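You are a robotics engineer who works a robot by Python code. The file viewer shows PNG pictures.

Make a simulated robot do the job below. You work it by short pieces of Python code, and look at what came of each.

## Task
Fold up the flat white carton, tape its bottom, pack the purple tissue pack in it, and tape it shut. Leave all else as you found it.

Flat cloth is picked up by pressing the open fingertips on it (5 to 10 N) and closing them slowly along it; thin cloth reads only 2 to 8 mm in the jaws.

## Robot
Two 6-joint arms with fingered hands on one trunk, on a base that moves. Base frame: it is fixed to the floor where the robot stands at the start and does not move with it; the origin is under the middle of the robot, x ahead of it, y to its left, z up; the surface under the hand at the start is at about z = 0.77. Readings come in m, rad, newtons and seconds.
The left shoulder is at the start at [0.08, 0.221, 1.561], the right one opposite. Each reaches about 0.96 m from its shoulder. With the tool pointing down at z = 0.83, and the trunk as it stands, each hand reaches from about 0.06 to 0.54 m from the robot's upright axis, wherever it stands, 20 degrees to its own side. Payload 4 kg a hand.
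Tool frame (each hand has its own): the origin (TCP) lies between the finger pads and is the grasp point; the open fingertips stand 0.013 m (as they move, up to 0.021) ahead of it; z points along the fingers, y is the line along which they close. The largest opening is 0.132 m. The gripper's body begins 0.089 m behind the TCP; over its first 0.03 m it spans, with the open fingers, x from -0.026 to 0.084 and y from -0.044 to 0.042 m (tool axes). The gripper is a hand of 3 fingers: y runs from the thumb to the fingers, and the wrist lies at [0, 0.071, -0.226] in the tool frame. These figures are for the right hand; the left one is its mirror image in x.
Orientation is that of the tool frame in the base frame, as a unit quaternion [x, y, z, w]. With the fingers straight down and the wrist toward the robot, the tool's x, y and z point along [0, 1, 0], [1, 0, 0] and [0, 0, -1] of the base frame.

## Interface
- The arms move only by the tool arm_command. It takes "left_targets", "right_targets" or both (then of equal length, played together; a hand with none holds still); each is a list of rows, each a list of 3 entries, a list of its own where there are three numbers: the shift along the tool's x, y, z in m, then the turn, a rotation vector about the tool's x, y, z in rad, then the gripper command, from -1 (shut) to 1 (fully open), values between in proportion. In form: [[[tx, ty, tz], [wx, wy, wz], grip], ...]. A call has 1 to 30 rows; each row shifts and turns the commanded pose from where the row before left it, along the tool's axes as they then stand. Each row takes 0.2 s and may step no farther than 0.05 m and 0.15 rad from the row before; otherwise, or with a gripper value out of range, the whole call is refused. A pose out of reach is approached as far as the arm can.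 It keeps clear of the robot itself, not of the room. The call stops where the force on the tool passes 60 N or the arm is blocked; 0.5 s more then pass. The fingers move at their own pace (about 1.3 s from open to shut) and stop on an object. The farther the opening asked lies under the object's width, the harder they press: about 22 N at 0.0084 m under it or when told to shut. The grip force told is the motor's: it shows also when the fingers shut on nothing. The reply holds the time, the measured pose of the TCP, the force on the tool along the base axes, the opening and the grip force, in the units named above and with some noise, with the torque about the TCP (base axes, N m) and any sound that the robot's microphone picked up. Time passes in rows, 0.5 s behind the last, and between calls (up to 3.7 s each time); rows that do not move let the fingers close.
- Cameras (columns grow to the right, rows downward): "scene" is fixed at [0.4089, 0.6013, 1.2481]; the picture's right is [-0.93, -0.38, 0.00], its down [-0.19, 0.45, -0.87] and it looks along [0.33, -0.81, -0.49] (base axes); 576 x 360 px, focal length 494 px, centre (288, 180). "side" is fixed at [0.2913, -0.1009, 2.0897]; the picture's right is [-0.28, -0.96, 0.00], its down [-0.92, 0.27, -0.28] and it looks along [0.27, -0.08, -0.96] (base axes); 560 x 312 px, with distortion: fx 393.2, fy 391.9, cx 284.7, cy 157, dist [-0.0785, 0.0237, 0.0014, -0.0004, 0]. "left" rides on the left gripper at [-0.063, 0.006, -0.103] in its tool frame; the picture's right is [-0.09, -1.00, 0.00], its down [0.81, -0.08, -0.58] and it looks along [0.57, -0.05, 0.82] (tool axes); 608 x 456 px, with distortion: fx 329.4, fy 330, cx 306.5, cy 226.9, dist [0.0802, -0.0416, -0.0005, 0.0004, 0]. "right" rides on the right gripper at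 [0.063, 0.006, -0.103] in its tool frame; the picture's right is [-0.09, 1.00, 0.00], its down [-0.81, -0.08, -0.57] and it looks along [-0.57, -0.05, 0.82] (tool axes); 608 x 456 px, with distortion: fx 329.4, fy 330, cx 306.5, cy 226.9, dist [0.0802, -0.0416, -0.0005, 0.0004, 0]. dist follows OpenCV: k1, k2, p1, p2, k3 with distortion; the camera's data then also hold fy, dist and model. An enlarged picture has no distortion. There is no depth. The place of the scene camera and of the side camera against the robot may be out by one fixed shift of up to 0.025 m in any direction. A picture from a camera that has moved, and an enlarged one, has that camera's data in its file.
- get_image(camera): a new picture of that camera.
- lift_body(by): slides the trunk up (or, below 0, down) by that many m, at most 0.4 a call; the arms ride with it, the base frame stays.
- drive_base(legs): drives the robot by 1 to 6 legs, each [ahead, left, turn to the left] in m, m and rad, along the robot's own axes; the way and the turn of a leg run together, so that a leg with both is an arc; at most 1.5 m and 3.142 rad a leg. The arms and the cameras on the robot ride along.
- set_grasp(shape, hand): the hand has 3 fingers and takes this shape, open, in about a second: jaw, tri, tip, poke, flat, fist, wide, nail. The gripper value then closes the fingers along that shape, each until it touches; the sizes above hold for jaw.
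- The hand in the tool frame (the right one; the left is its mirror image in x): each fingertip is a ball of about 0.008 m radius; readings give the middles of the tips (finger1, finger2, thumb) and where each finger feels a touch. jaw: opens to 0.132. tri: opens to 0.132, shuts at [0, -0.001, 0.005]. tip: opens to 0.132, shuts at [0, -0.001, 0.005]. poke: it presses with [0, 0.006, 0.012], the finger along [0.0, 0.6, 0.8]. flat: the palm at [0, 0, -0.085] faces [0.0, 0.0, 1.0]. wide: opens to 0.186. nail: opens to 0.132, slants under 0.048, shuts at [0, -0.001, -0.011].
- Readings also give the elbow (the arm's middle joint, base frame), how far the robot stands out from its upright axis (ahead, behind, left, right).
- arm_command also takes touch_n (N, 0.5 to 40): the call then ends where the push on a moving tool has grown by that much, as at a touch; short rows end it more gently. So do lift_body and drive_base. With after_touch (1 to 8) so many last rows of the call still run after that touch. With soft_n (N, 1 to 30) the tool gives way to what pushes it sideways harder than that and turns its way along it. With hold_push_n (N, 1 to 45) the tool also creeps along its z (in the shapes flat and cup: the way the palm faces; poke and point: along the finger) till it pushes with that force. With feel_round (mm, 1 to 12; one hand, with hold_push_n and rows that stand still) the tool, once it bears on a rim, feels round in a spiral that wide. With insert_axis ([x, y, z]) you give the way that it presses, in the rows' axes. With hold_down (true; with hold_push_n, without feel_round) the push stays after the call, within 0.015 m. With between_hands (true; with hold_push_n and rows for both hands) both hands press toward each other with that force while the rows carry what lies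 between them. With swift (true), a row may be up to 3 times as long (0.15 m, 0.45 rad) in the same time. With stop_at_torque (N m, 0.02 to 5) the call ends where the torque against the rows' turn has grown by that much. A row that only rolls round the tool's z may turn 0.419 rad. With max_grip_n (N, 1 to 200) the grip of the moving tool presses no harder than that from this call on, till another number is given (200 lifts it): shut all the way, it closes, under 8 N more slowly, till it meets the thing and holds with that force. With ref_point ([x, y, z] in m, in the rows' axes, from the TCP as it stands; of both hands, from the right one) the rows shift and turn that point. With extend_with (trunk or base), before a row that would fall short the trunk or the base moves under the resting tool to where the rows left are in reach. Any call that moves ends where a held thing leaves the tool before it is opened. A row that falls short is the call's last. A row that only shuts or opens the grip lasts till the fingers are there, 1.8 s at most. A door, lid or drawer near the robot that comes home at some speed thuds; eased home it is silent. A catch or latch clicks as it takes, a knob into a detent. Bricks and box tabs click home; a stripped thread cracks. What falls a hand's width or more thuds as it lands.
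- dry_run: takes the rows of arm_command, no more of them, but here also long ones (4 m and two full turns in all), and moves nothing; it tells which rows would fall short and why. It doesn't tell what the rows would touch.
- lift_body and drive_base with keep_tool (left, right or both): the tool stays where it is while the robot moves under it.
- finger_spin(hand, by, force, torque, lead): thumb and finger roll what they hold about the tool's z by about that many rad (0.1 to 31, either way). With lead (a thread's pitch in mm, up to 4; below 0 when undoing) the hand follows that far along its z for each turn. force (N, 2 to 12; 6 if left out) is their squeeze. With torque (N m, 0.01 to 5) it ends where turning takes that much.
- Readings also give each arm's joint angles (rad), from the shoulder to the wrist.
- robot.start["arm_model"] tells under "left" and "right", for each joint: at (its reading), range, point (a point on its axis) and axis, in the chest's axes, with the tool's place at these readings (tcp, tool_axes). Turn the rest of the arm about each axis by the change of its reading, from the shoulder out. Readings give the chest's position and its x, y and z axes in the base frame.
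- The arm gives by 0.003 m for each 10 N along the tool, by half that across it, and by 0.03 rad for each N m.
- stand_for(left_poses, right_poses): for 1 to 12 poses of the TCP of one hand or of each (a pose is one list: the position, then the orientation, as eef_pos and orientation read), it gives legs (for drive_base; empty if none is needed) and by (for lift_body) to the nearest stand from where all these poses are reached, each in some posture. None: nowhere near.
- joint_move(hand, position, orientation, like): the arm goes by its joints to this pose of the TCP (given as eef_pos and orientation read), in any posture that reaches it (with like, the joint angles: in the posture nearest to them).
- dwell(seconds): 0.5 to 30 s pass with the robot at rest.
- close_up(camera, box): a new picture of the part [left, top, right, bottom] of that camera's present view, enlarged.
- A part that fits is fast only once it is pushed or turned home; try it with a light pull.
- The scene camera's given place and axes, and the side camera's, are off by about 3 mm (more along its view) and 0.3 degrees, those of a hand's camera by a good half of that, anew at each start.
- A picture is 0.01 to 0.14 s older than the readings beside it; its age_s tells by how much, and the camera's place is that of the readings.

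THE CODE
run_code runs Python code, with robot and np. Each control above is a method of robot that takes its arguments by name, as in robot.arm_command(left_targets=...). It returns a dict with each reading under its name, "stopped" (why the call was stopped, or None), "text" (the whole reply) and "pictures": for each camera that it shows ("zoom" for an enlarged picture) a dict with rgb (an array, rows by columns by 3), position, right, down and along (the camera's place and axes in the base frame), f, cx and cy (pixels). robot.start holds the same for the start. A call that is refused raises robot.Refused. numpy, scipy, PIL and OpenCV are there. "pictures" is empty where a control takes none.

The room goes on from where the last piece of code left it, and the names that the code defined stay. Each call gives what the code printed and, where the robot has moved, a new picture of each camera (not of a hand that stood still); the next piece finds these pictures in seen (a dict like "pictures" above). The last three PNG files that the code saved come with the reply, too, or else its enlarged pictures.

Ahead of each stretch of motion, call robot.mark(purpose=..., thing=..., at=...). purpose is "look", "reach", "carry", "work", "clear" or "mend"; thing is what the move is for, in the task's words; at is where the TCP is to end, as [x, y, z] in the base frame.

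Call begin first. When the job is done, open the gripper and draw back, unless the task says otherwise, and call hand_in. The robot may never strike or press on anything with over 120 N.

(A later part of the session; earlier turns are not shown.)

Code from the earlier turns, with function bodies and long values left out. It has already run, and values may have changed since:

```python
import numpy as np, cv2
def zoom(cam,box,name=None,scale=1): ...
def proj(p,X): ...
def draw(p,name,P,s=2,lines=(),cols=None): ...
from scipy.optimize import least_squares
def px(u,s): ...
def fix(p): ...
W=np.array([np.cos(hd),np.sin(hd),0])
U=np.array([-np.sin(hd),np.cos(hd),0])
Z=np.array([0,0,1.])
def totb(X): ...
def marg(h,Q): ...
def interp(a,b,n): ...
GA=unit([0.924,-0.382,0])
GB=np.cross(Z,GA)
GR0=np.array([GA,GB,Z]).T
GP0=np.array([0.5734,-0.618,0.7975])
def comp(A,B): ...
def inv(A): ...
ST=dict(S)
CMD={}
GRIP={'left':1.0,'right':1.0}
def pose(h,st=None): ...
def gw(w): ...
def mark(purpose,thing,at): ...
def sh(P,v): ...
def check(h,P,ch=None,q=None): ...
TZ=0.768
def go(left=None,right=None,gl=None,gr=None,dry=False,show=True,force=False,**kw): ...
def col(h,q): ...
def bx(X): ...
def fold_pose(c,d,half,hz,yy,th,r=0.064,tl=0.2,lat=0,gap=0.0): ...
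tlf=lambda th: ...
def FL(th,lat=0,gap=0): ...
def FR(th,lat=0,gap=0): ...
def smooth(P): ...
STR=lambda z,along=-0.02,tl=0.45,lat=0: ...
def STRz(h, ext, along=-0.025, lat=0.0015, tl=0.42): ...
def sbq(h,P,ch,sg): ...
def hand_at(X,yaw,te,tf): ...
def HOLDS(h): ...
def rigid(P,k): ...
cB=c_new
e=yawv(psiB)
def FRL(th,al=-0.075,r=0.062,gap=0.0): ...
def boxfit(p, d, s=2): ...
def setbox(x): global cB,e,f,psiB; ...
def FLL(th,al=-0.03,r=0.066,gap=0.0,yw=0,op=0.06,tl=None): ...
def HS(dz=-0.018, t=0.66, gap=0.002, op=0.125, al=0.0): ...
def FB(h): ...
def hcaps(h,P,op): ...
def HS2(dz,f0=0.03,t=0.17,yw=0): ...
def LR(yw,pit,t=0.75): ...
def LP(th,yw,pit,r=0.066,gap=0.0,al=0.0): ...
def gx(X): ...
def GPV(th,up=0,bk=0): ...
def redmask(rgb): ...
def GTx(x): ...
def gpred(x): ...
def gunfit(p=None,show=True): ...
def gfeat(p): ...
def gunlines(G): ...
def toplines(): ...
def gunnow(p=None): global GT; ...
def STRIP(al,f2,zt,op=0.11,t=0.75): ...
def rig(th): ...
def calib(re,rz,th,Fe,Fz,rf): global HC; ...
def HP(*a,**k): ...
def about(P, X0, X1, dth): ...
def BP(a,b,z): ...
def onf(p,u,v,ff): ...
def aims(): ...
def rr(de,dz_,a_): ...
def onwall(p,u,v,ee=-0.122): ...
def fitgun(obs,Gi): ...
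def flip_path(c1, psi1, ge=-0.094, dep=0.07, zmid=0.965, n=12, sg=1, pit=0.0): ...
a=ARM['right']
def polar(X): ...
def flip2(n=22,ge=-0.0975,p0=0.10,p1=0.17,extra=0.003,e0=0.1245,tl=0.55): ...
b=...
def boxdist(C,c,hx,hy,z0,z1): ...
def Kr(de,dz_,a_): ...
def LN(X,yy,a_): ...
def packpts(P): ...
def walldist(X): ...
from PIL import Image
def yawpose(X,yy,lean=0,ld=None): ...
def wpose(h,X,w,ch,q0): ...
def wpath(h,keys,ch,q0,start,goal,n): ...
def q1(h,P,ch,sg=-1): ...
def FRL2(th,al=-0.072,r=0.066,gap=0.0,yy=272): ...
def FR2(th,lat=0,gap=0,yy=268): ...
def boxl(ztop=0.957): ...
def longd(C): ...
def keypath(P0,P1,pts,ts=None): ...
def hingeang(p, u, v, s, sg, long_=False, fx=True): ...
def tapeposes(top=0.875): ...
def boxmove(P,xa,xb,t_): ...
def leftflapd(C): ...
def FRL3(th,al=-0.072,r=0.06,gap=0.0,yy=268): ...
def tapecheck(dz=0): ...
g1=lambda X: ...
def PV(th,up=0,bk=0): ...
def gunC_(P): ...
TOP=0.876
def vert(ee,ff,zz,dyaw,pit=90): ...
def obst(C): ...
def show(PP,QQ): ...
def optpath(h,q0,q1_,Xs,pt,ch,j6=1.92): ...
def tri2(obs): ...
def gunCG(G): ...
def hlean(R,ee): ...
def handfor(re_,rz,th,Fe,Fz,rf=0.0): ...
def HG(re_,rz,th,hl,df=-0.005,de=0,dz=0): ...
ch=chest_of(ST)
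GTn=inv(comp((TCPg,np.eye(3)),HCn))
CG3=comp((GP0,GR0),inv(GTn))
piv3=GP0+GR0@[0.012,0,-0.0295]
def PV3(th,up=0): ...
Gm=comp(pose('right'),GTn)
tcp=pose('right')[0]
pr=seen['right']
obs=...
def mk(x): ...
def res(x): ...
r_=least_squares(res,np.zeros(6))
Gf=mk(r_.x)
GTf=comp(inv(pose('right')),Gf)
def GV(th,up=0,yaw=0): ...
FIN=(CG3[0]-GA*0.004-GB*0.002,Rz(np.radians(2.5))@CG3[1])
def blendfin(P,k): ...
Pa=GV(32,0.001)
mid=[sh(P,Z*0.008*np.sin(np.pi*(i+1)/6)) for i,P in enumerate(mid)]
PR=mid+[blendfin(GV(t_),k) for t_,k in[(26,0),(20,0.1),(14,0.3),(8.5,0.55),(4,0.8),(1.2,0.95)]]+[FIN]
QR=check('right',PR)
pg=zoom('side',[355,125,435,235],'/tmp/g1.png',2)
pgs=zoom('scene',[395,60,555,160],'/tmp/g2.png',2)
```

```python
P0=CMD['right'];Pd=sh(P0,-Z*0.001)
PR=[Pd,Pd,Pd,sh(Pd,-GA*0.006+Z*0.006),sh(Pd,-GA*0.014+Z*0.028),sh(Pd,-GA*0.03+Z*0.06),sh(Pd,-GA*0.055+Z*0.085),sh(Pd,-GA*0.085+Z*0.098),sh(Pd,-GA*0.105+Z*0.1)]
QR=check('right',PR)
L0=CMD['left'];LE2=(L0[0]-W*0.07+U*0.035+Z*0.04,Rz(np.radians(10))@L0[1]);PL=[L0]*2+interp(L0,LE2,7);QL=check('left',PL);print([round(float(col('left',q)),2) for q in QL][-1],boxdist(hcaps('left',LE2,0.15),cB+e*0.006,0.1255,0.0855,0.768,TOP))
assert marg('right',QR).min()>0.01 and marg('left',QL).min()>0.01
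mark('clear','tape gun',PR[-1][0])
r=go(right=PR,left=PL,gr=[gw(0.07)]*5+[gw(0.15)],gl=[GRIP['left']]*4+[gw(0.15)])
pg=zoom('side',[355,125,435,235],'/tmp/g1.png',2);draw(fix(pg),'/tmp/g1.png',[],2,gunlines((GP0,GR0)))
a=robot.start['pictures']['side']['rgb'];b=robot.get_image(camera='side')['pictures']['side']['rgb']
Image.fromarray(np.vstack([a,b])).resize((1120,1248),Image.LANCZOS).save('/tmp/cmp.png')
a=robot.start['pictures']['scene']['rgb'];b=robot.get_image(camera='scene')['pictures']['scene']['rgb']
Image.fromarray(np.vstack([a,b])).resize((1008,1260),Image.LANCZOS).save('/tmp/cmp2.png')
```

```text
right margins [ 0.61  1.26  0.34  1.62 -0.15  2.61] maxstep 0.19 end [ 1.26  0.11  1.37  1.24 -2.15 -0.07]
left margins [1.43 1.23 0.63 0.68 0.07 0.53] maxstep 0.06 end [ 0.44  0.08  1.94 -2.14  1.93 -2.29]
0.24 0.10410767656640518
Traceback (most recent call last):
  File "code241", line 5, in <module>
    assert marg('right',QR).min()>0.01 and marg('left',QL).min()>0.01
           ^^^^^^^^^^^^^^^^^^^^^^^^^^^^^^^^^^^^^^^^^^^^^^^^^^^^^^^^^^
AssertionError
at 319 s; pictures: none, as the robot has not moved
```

```python
def tilt(P,a): return P[0],rv(GB*np.radians(a))@P[1]
PR=[Pd,Pd,Pd,sh(Pd,-GA*0.006+Z*0.006),tilt(sh(Pd,-GA*0.013+Z*0.028),1),tilt(sh(Pd,-GA*0.024+Z*0.058),4),tilt(sh(Pd,-GA*0.036+Z*0.085),8),tilt(sh(Pd,-GA*0.046+Z*0.102),11),tilt(sh(Pd,-GA*0.05+Z*0.108),12)]
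QR=check('right',PR)
if marg('right',QR).min()<0.01:
    PR=[Pd,Pd,Pd,sh(Pd,-GA*0.006+Z*0.006),sh(Pd,-GA*0.013+Z*0.028),sh(Pd,-GA*0.02+Z*0.055),sh(Pd,-GA*0.026+Z*0.08),sh(Pd,-GA*0.029+Z*0.095),sh(Pd,-GA*0.03+Z*0.1)];QR=check('right',PR)
assert marg('right',QR).min()>0.01 and marg('left',QL).min()>0.01
mark('clear','tape gun',PR[-1][0])
r=go(right=PR,left=PL,gr=[gw(0.07)]*5+[gw(0.15)],gl=[GRIP['left']]*4+[gw(0.15)])
pg=zoom('side',[355,125,435,235],'/tmp/g1.png',2);draw(fix(pg),'/tmp/g1.png',[],2,gunlines((GP0,GR0)))
a=robot.start['pictures']['side']['rgb'];b=robot.get_image(camera='side')['pictures']['side']['rgb']
Image.fromarray(np.vstack([a,b])).resize((1120,1248),Image.LANCZOS).save('/tmp/cmp.png')
a=robot.start['pictures']['scene']['rgb'];b=robot.get_image(camera='scene')['pictures']['scene']['rgb']
Image.fromarray(np.vstack([a,b])).resize((1008,1260),Image.LANCZOS).save('/tmp/cmp2.png')
```

```text
right margins [ 0.78  1.29  0.34  1.67 -0.05  2.61] maxstep 0.21 end [ 1.09  0.13  1.49  1.18 -2.06  0.2 ]
right margins [0.78 1.31 0.34 1.58 0.02 2.61] maxstep 0.16 end [ 1.09  0.15  1.31  1.28 -1.99 -0.03]
t 321.3 stopped: None
   | left joints allow a turn about the tool's z of: [0.175, -2.269]
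   | right joints allow a turn about the tool's z of: [2.967, -2.967]
  left tb [0.1888 0.5334 0.9768] err [0.4 0.8 1.8] rot [-0.002 -0.004 -0.   ] F [-0.6  0.1  0.2] M [0.01 0.02 0.  ] w 0.1486 g 0.1 q [ 0.44  0.07  1.95 -2.13  1.94 -2.29]
  right tb [ 0.109  -0.2287  0.8981] err [ 1.  -0.8 -0.4] rot [ 0.004 -0.001 -0.003] F [-0.6 -0.2 -0.3] M [-0.01  0.03 -0.03] w 0.1482 g 0.0 q [ 1.09  0.15  1.31  1.28 -1.99 -0.03]
at 321 s; pictures: scene, right, left, side, g1.png, cmp.png, cmp2.png
```

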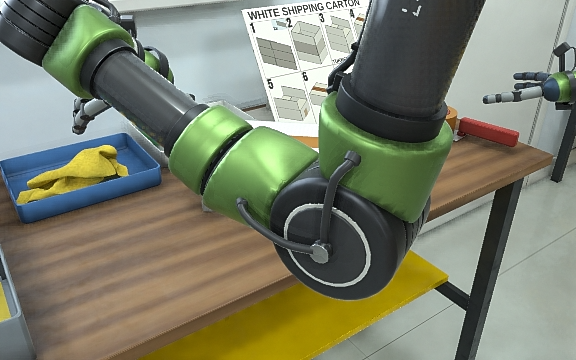

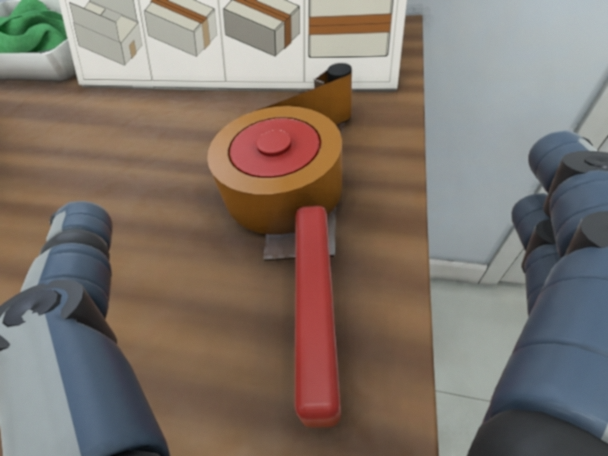

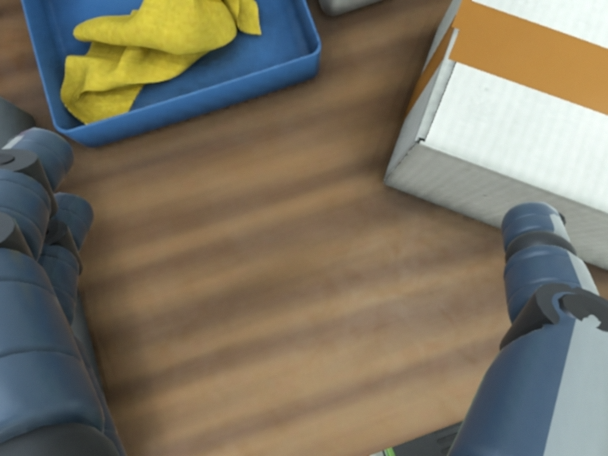

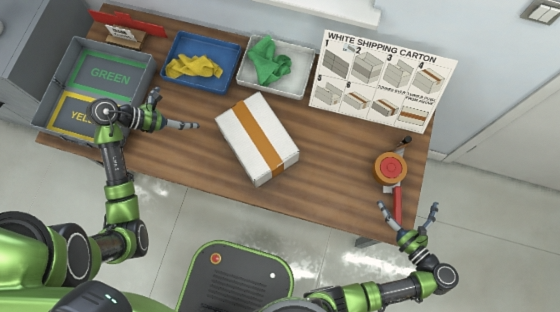

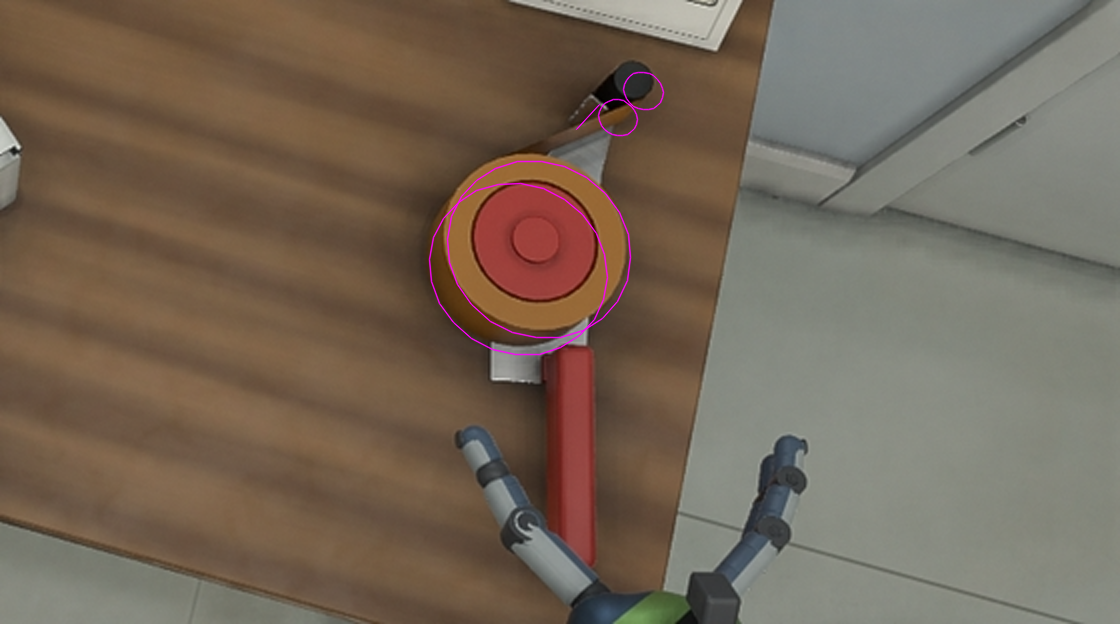

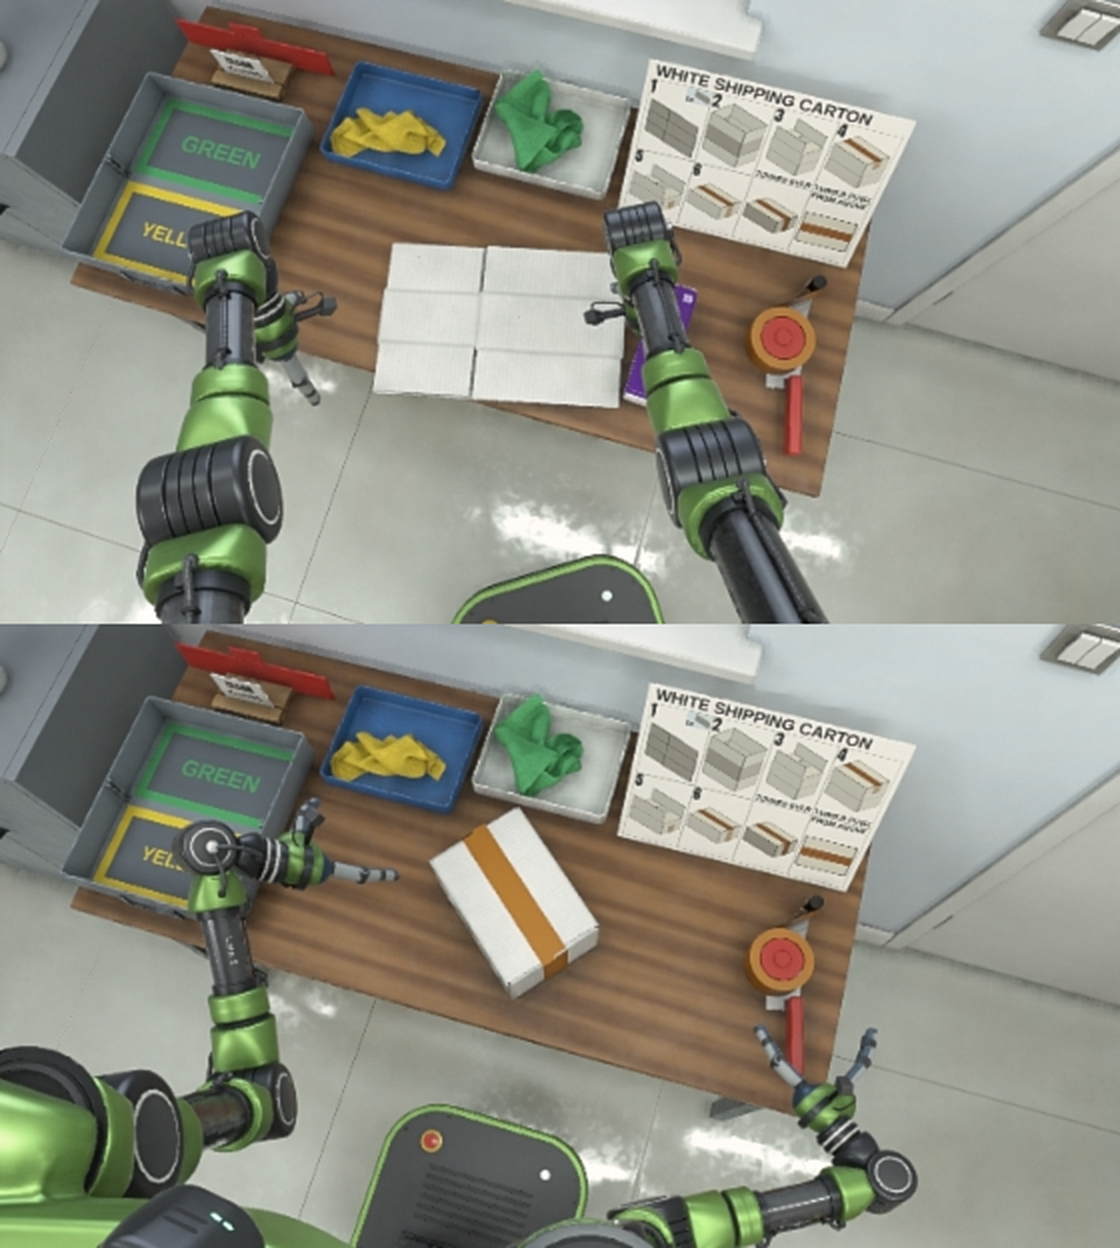

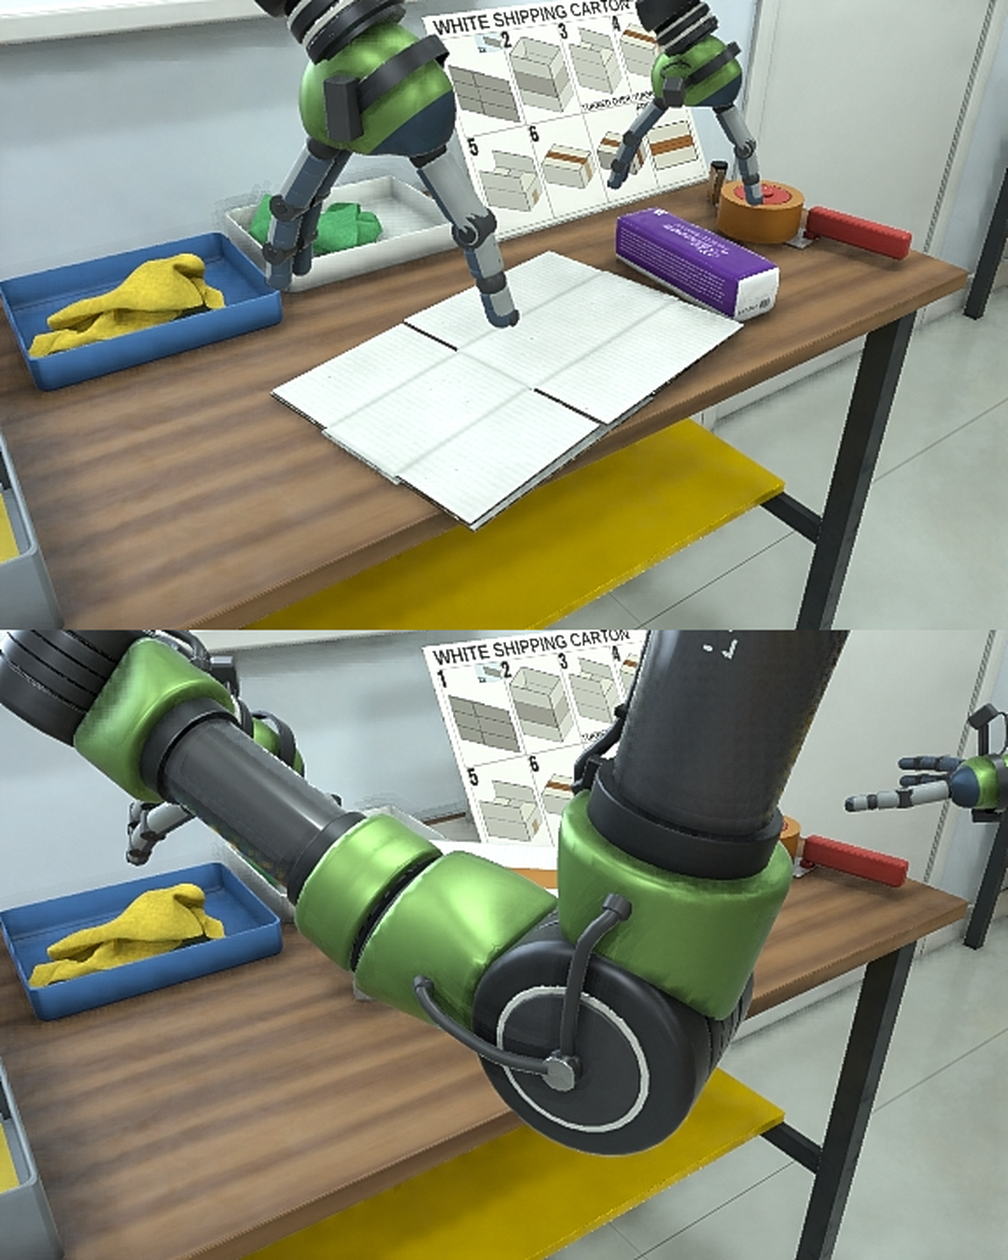

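```python
pz=zoom('side',[205,80,325,200],'/tmp/z1.png',2)
x=boxfit(pz,dict(F=(531,60,0.874),A=(302,202,0.874),N=(503,523,0.874),B=(739,373,0.872)))
```

```text
centre [0.2077 0.2853] psi 48.1 phi 91.9 res 0.0024
at 321 s; pictures: z1.png
```

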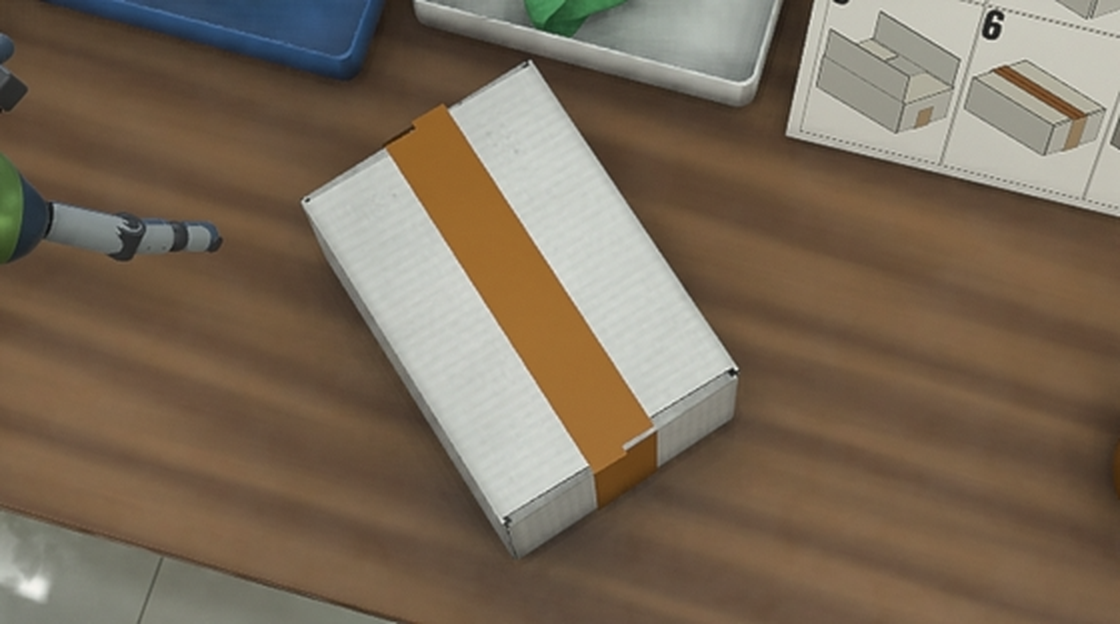

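Request:
hand_in()

```text
Handed in.
```

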